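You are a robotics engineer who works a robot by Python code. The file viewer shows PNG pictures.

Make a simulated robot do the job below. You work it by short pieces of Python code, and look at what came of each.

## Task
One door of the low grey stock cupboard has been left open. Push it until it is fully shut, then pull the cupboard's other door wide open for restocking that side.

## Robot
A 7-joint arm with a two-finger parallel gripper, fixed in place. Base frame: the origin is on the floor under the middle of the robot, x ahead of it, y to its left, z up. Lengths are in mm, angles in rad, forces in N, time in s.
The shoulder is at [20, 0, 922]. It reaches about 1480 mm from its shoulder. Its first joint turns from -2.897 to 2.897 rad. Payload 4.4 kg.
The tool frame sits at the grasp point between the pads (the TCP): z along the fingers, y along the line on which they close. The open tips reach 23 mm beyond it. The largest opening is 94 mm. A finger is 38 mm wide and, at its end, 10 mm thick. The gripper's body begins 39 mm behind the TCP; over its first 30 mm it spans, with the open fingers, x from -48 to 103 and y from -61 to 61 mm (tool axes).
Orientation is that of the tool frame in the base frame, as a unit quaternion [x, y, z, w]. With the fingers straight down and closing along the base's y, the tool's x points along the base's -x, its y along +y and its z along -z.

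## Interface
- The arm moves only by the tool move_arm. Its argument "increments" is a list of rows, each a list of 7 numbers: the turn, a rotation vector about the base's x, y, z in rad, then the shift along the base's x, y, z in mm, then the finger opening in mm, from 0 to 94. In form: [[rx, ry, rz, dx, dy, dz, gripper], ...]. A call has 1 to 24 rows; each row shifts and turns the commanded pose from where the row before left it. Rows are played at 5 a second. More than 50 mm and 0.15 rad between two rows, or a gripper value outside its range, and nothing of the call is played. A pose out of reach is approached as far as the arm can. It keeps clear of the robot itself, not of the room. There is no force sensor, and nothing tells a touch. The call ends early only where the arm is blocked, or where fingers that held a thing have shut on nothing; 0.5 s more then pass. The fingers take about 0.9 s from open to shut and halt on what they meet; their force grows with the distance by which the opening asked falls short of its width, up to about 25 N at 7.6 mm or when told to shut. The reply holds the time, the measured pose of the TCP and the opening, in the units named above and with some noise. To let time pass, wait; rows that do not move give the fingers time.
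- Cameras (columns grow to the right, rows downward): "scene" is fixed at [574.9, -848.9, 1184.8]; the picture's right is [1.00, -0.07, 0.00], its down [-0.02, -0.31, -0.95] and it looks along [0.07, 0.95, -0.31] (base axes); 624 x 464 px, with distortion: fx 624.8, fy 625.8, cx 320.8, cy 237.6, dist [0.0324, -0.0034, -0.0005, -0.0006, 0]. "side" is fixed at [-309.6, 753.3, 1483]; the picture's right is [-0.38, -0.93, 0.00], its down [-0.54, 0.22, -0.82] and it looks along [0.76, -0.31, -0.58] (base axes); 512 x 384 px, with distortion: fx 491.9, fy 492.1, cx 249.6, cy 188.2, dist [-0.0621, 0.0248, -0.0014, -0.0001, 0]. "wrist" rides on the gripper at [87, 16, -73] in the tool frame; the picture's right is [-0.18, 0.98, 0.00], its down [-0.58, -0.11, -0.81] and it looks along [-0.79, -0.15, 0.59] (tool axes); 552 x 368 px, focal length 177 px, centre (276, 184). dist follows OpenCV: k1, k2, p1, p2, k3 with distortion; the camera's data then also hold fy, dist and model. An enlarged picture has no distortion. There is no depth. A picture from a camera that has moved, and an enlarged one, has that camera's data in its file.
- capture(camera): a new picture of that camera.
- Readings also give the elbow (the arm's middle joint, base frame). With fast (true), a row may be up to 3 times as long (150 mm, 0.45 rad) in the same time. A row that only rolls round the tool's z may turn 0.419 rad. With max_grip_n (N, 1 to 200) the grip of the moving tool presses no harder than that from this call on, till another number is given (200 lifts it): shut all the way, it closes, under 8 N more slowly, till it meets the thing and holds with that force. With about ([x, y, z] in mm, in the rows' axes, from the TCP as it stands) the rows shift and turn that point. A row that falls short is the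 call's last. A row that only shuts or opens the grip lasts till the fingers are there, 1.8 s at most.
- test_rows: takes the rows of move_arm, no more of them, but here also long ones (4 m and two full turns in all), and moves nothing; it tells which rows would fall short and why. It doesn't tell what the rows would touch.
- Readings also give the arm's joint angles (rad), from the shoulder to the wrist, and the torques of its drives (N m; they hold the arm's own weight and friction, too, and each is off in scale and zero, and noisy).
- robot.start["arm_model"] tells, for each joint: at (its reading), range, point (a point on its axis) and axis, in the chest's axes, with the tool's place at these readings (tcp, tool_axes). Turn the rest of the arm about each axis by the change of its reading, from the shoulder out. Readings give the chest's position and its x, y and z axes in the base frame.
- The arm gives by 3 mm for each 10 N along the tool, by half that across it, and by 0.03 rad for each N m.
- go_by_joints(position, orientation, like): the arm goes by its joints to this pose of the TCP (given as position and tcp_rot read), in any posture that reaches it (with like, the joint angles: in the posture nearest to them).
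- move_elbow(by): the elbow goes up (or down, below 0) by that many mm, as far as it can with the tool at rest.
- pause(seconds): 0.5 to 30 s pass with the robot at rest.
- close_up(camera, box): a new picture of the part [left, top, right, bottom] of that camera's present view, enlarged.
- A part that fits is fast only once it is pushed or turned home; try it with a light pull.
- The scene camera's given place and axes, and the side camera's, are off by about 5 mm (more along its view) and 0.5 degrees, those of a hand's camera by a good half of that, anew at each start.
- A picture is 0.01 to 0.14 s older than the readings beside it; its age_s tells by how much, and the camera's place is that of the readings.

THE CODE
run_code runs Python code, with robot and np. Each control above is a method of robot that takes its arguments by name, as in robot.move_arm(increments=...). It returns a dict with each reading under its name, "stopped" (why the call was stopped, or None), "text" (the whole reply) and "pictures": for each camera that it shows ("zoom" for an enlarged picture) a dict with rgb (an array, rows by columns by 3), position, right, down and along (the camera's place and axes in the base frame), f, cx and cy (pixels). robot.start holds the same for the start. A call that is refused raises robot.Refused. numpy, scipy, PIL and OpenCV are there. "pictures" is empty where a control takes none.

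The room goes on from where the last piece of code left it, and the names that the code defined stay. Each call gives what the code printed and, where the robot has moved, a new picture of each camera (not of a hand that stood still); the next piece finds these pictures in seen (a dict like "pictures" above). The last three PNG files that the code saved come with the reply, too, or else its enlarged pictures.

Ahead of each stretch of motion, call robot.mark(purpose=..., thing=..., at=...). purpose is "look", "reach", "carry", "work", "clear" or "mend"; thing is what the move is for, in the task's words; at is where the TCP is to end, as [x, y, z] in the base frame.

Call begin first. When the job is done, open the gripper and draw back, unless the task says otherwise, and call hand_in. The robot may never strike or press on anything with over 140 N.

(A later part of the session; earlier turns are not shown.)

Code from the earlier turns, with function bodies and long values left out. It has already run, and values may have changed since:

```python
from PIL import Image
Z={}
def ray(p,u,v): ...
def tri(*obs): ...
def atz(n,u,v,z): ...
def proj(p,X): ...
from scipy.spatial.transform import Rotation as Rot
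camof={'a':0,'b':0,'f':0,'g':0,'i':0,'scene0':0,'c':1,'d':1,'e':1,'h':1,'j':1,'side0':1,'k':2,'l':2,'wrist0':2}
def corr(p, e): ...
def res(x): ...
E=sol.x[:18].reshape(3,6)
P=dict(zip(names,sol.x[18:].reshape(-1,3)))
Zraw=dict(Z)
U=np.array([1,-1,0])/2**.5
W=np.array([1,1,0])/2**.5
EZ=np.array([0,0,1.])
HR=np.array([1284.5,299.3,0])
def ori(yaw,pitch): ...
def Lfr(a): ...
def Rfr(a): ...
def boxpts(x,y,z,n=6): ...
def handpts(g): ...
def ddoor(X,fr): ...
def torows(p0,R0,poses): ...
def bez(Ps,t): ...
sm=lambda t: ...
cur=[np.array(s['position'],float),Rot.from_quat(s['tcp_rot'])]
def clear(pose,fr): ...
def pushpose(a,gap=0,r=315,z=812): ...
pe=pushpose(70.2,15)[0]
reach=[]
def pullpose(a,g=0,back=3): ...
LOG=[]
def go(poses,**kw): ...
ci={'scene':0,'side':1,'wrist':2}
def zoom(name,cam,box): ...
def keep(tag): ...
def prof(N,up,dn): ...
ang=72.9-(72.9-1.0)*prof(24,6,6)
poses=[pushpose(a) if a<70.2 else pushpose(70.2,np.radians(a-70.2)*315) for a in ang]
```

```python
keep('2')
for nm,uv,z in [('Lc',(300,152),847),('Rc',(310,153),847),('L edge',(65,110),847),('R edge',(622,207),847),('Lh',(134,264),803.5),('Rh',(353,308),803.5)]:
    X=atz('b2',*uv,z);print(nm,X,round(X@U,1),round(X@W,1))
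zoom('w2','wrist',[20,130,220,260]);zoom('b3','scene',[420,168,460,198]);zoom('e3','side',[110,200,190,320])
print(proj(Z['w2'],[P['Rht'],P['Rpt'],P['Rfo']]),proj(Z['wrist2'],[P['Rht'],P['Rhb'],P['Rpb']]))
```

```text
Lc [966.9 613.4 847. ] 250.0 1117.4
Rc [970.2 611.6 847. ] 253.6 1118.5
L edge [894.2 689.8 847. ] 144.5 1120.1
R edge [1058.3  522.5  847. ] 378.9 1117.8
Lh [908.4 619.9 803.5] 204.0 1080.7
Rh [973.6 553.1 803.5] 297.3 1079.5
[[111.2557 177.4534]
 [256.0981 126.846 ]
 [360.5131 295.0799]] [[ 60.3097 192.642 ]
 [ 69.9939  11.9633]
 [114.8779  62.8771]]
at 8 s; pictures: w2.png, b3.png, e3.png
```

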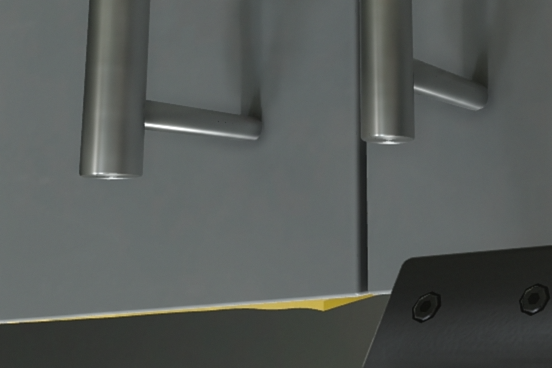

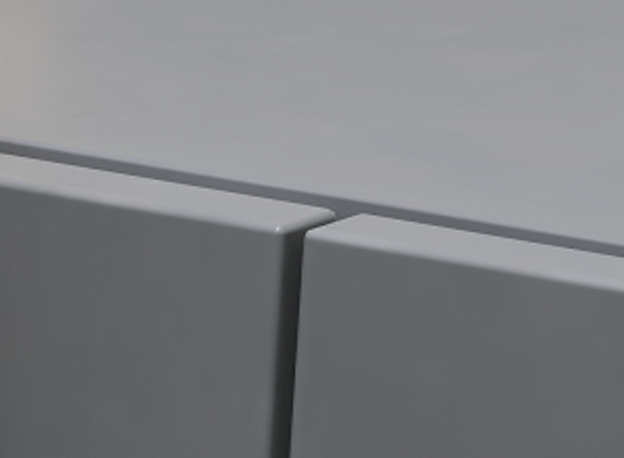

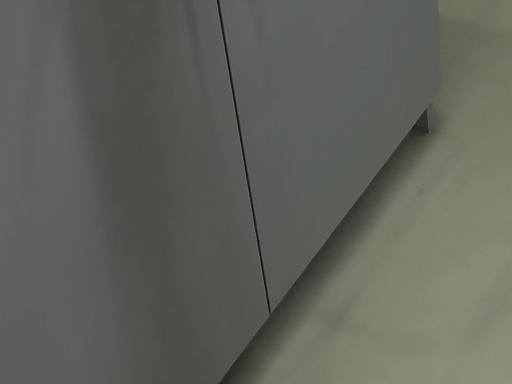

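```python
print(tri(('w2',111,175),('b2',353,308),('e2',318,180)))
BAR=np.array([974.0,553.9,772.])
pg,Rg,_=pullpose(0)
from scipy.spatial.transform import Slerp
N=14;poses=[];sl=Slerp([0,1],Rot.concatenate([cur[1],Rg]))
for i in range(1,N+1):
    t=sm(i/N)
    poses.append((bez([cur[0],cur[0]-60*W+15*U,pg-85*W+20*EZ-10*U,pg-65*W+10*EZ,pg],t),sl(t),float(np.clip((i-2)/6,0,1)*44)))
rows=torows(*cur,poses)
for po,rw in zip(poses,rows): print(round(po[0]@U),round(po[0]@W),round(po[0][2]),round(po[2]),round(np.linalg.norm(rw[3:6]),1),clear(po,Lfr(0)),clear(po,Rfr(0)))
print(robot.test_rows(increments=rows)['text'])
```

```text
(array([974. , 553.9, 803.2]), [0.4, 0.2, 0.3])
120 1082 812 0 3.6 [8.8, 69.0, 26.7, 50.6] [121.7, 159.1, 75.8, 119.7]
125 1073 812 0 10.4 [18.2, 64.2, 32.4, 53.2] [118.2, 154.4, 74.1, 117.4]
136 1060 811 7 17.3 [31.3, 49.2, 42.3, 55.6] [106.9, 139.4, 70.4, 110.3]
155 1045 808 15 24.4 [45.8, 26.8, 54.5, 60.1] [91.7, 116.5, 66.8, 97.5]
182 1032 804 22 30.1 [59.2, 14.3, 66.4, 63.6] [77.5, 88.3, 69.1, 81.6]
212 1022 800 29 32.2 [69.2, 24.7, 75.5, 64.1] [72.0, 59.9, 77.3, 68.2]
241 1017 794 37 30.0 [74.0, 29.4, 79.8, 62.3] [75.3, 38.0, 81.3, 63.3]
265 1018 789 44 24.5 [72.8, 37.4, 78.5, 57.2] [74.1, 28.6, 79.8, 58.2]
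282 1025 784 44 18.6 [65.8, 45.4, 71.6, 51.2] [66.7, 22.7, 72.6, 50.0]
291 1037 780 44 15.5 [55.2, 49.4, 60.1, 45.8] [55.2, 17.6, 61.1, 40.1]
295 1050 777 44 14.9 [42.8, 51.5, 46.3, 39.9] [41.4, 15.5, 47.3, 30.7]
297 1064 774 44 13.6 [31.2, 52.8, 33.1, 34.6] [28.1, 14.4, 34.0, 22.2]
297 1074 773 44 10.0 [23.3, 53.1, 23.3, 30.7] [18.3, 14.1, 24.2, 15.5]
297 1077 772 44 3.8 [20.7, 53.1, 19.5, 29.8] [14.6, 14.1, 20.5, 13.7]
every row is in reach
at 8 s; pictures: scene, wrist, side
```

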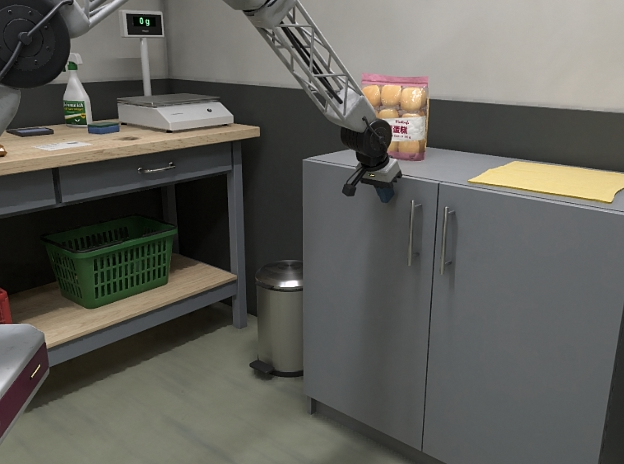

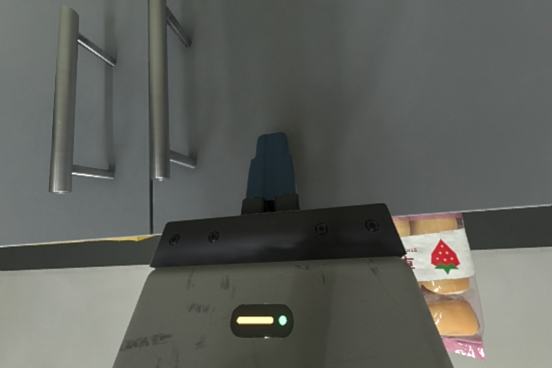

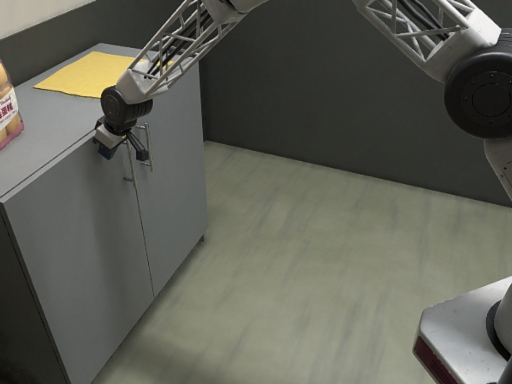

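```python
poses=[]
for i in range(1,N+1):
    t=sm(i/N)
    poses.append((bez([cur[0],cur[0]-78*W+10*U,pg-88*W+25*EZ-10*U,pg-62*W+10*EZ,pg],t),sl(t),float(0 if i<2 else min(44,14+(i-2)*7.5))))
print([min(clear(po,Lfr(0))+clear(po,Rfr(0))) for po in poses])
robot.mark(purpose='reach',thing="handle of the cupboard's other door",at=[float(v) for v in pg])
r=go(poses)
zoom('w3','wrist',[170,80,380,230]);zoom('b4','scene',[390,160,490,250])
```

```text
[9.8, 21.5, 37.2, 24.8, 22.2, 34.2, 33.5, 31.2, 23.3, 17.2, 15.4, 14.4, 14.1, 13.7]
time_s: 11.0
position: [973.3, 551.0, 772.0]
tcp_rot: [-0.366, 0.893, 0.1, 0.241]
finger_gap: 43.8
joint angles: [-0.503, 0.78, 0.141, 1.428, 0.466, 0.312, -0.686]
joint torques: [1.54, -77.12, -48.19, -19.05, 0.35, -0.17, -0.15]
elbow: [485.9, 258.5, 1326.1]
joints allow a turn about the tool's z of: [3.665, -2.269]
chest position: [1.0, -0.3, 922.7]
chest axes: [[1.0, 0.0, 0.0], [0.0, 1.0, 0.0], [0.0, 0.0, 1.0]]
stopped None
err [ 1.4 -0.8  0. ] [ 0.005 -0.002 -0.007]
at 11 s; pictures: scene, wrist, side, w3.png, b4.png
```

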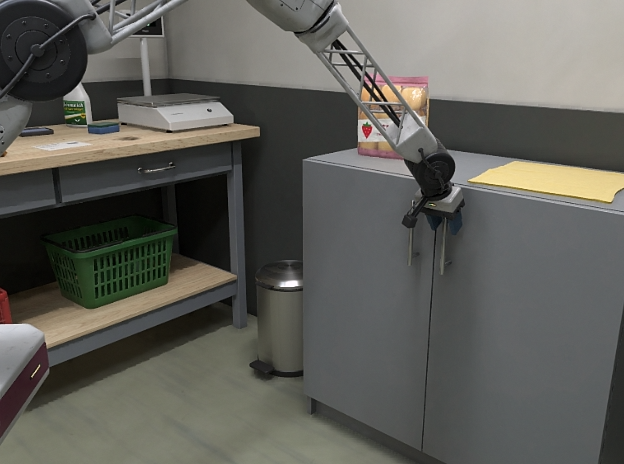

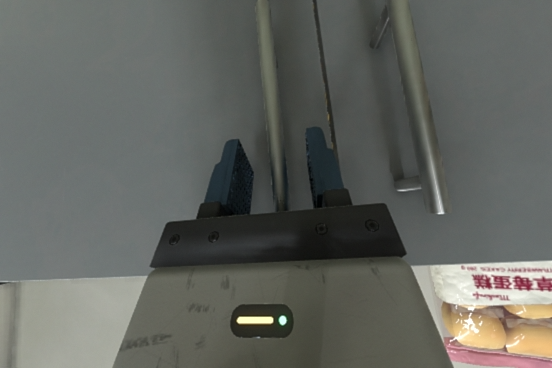

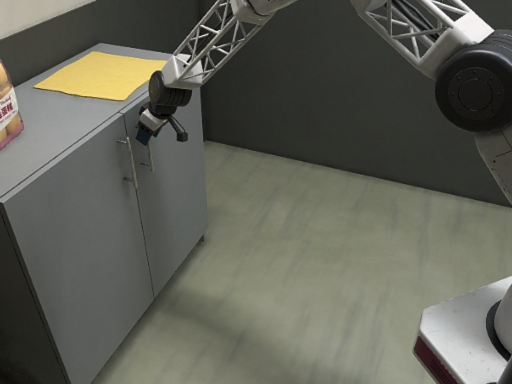

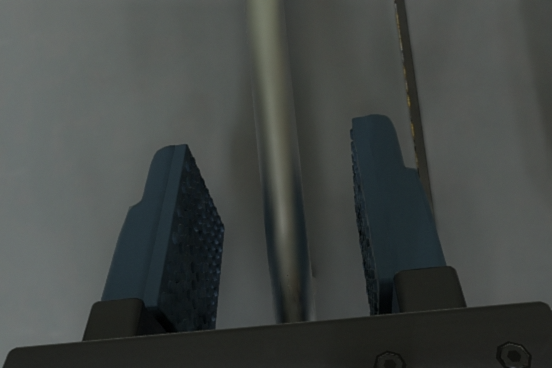

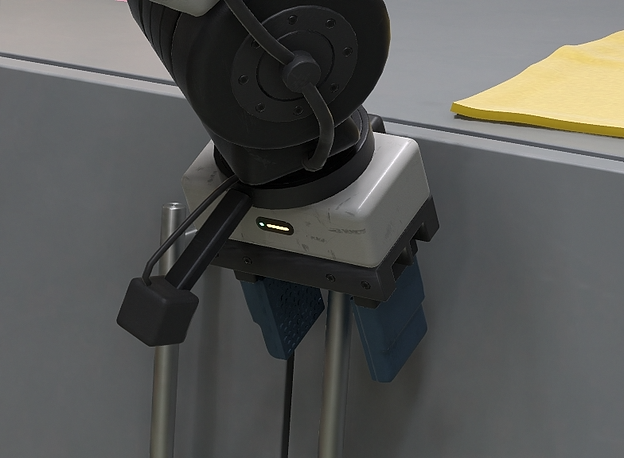

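```python
r=go([(cur[0],cur[1],0)])
zoom('d2','side',[0,160,100,260]);zoom('h2','side',[165,40,225,85])
```

```text
time_s: 12.0
position: [970.8, 552.9, 771.2]
tcp_rot: [-0.372, 0.891, 0.1, 0.24]
finger_gap: 12.0
joint angles: [-0.503, 0.778, 0.143, 1.428, 0.475, 0.316, -0.705]
joint torques: [7.38, -76.58, -47.97, -19.03, 0.64, 0.12, -0.44]
elbow: [489.6, 259.3, 1330.1]
joints allow a turn about the tool's z of: [3.665, -2.269]
chest position: [1.0, -0.3, 922.7]
chest axes: [[1.0, 0.0, 0.0], [0.0, 1.0, 0.0], [0.0, 0.0, 1.0]]
stopped None
err [-1.1  1.1 -0.8] [ 0.002 -0.002  0.006]
at 12 s; pictures: scene, wrist, side, d2.png, h2.png
```

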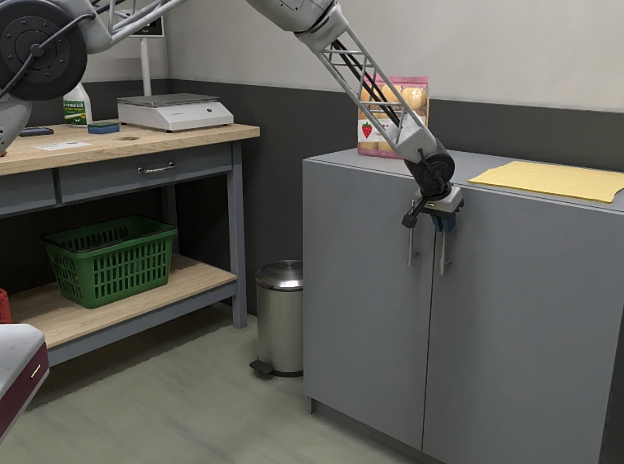

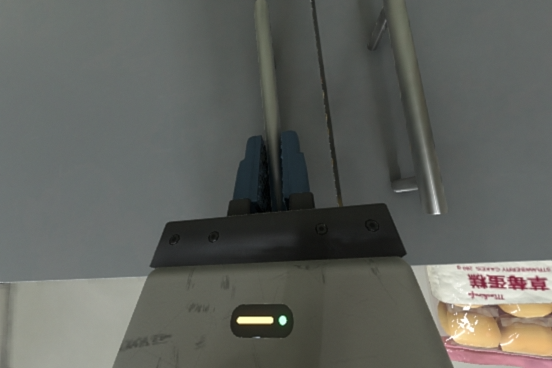

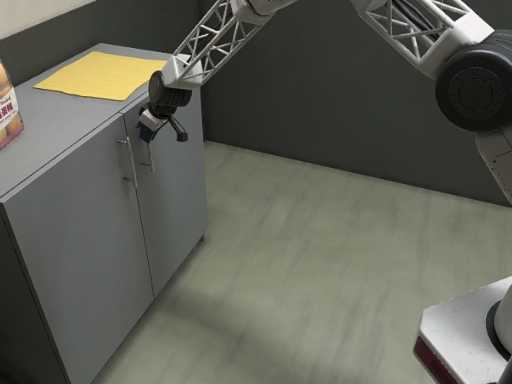

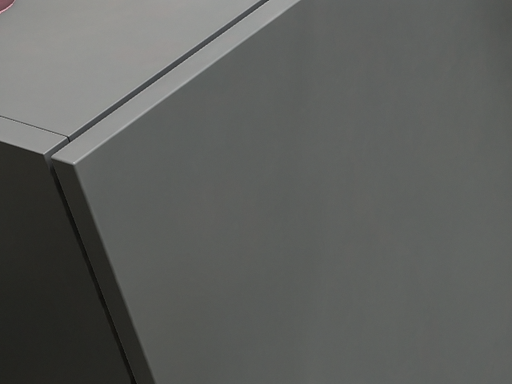

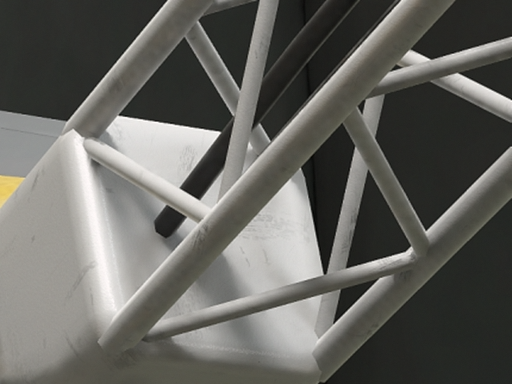

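```python
HR=np.array([1284.2,298.6,0]);BAR=np.array([973.4,554.5,772.])
ang=89*prof(24,7,5)
poses=[pullpose(a) for a in ang];print(ang.round(1))
t=robot.test_rows(increments=torows(*cur,poses))['text'];print(t)
if 'every row' in t:
    robot.mark(purpose='work',thing="the cupboard's other door",at=[float(v) for v in poses[-1][0]])
    r=go(poses)
```

```text
[ 0.5  1.7  3.5  6.1  9.4 13.3 18.  22.9 27.7 32.6 37.4 42.3 47.2 52.
 56.9 61.8 66.6 71.5 76.4 80.8 84.3 86.9 88.4 89. ]
every row is in reach
time_s: 17.2
position: [1026.4, -11.2, 773.5]
tcp_rot: [0.89, -0.377, -0.237, -0.101]
finger_gap: 12.1
joint angles: [0.07, 0.782, 0.278, 1.201, 0.353, 1.304, -2.576]
joint torques: [1.84, -75.35, -48.98, -18.68, -0.46, 1.81, -0.79]
elbow: [575.1, -38.9, 1285.5]
joints allow a turn about the tool's z of: [5.585, -0.349]
chest position: [1.0, -0.4, 922.7]
chest axes: [[1.0, 0.0, 0.0], [0.0, 1.0, 0.0001], [0.0, -0.0001, 1.0]]
stopped None
err [ 1.4 -1.4  1.5] [-0.001 -0.003  0.001]
at 17 s; pictures: scene, wrist, side
```

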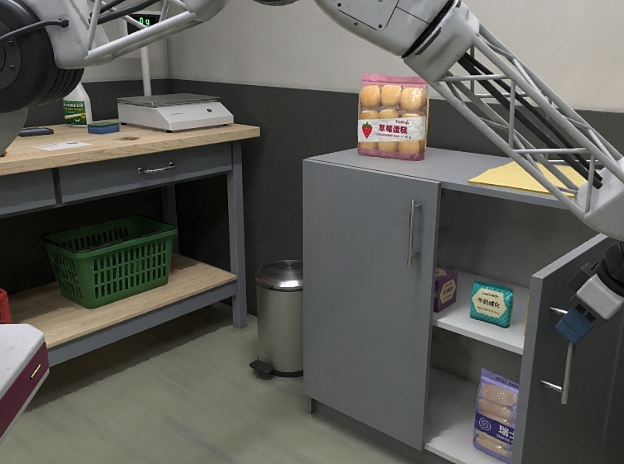

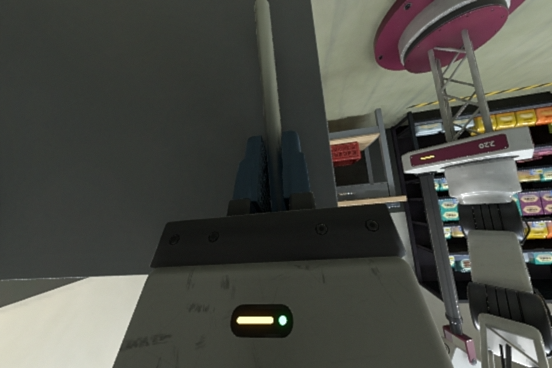

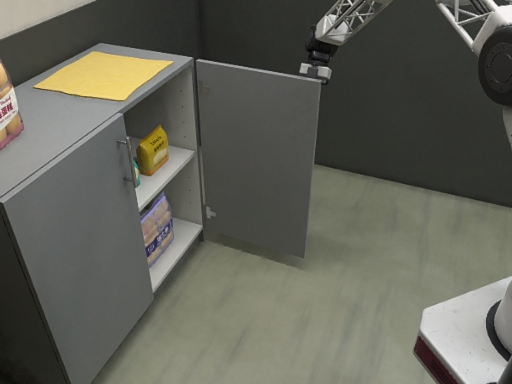

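```python
zoom('o1','side',[185,40,345,130]);zoom('o2','scene',[510,230,624,345])
for a in (85,89,93):
    H,t_,n_=Rfr(a);print(a,proj(Z['o2'],H+445*t_+847*EZ),proj(Z['o1'],H+445*t_-17*n_+847*EZ))
H,t_,n_=Rfr(89);zt_=cur[1].apply([0,0,1])
pend=cur[0]+85*n_+150*EZ
N=9;away=[(bez([cur[0],cur[0]+40*n_+35*EZ,pend],sm(i/N)),cur[1],min(94,50+11*max(0,i-2))) for i in range(1,N+1)]
print([min(clear(po,Rfr(89))) for po in away],pend)
print(robot.test_rows(increments=torows(*cur,away))['text'])
```

```text
85 [[140.4999 169.1474]] [[417.6829 194.7512]]
89 [[219.0689 190.367 ]] [[429.4314 183.2924]]
93 [[303.5668 210.8901]] [[438.7874 171.7776]]
[16.6, 18.3, 23.8, 31.1, 50.9, 76.6, 95.0, 111.4, 118.1] [1084.0447  -70.9885  922.    ]
every row is in reach
at 17 s; pictures: scene, wrist, side, o1.png, o2.png
```

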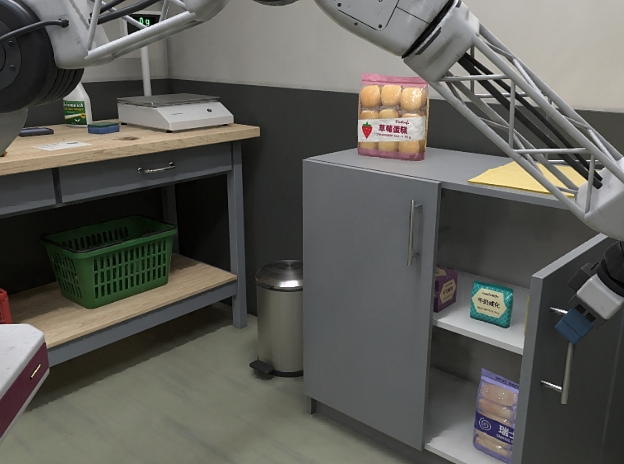

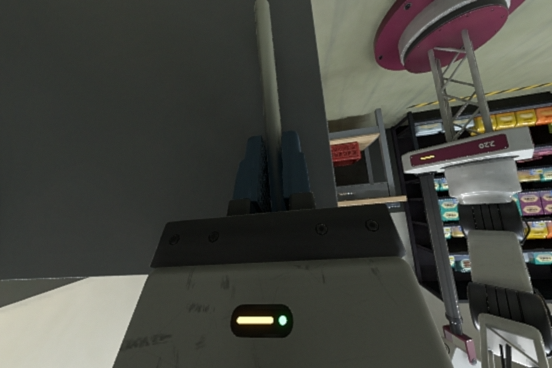

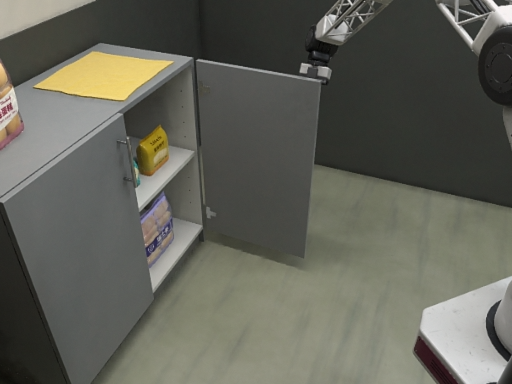

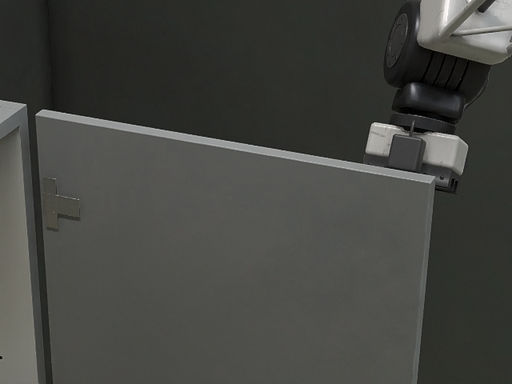

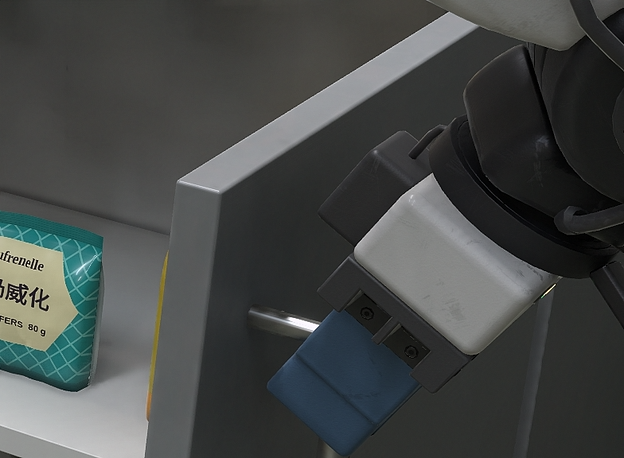

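```python
robot.mark(purpose='clear',thing="the cupboard's other door",at=[float(v) for v in pend])
r=go([(cur[0],cur[1],50)]+away)
robot.pause(seconds=2)
zoom('p1','scene',[510,230,624,345]);zoom('p2','scene',[400,160,480,230]);zoom('p3','side',[185,40,345,130])
```

```text
time_s: 20.2
position: [1084.6, -70.9, 922.0]
tcp_rot: [0.889, -0.379, -0.237, -0.101]
finger_gap: 93.9
joint angles: [0.119, 0.803, 0.175, 1.047, 0.321, 1.536, -2.534]
joint torques: [1.96, -80.64, -51.83, -21.17, 0.64, 1.04, -0.17]
elbow: [567.8, -62.5, 1306.1]
joints allow a turn about the tool's z of: [5.411, -0.349]
chest position: [1.0, -0.3, 922.7]
chest axes: [[1.0, 0.0, 0.0], [0.0, 1.0, 0.0], [0.0, 0.0, 1.0]]
stopped None
err [0.6 0.1 0. ] [-0.002 -0.002 -0.003]
at 22 s; pictures: scene, wrist, side, p1.png, p2.png, p3.png
```

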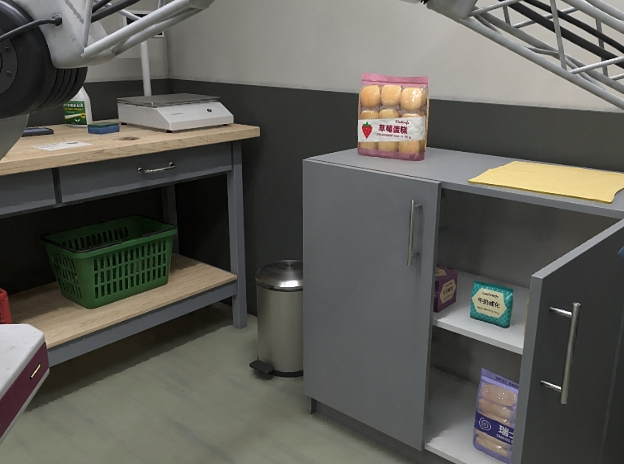

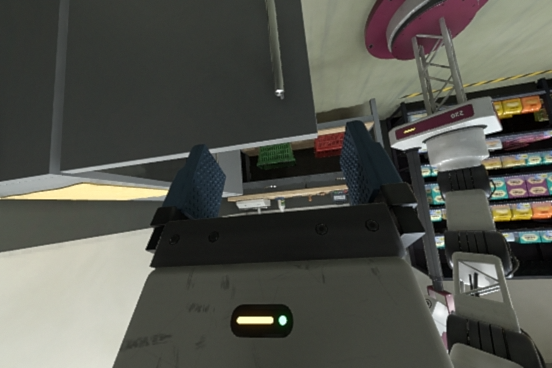

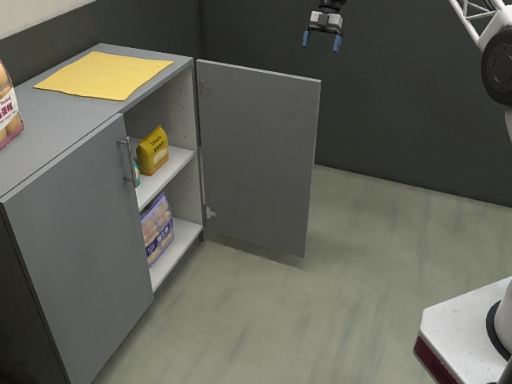

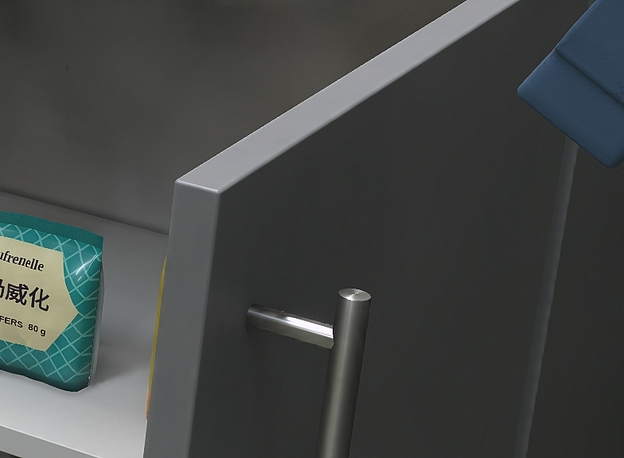

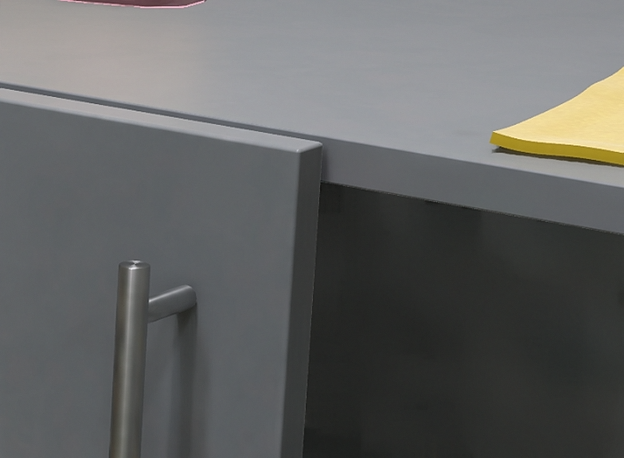

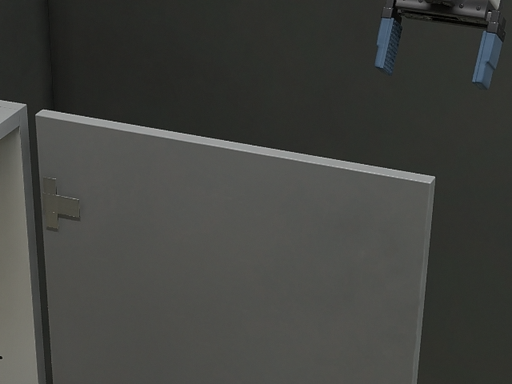

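Request:
hand_in()

```text
Handed in.
```

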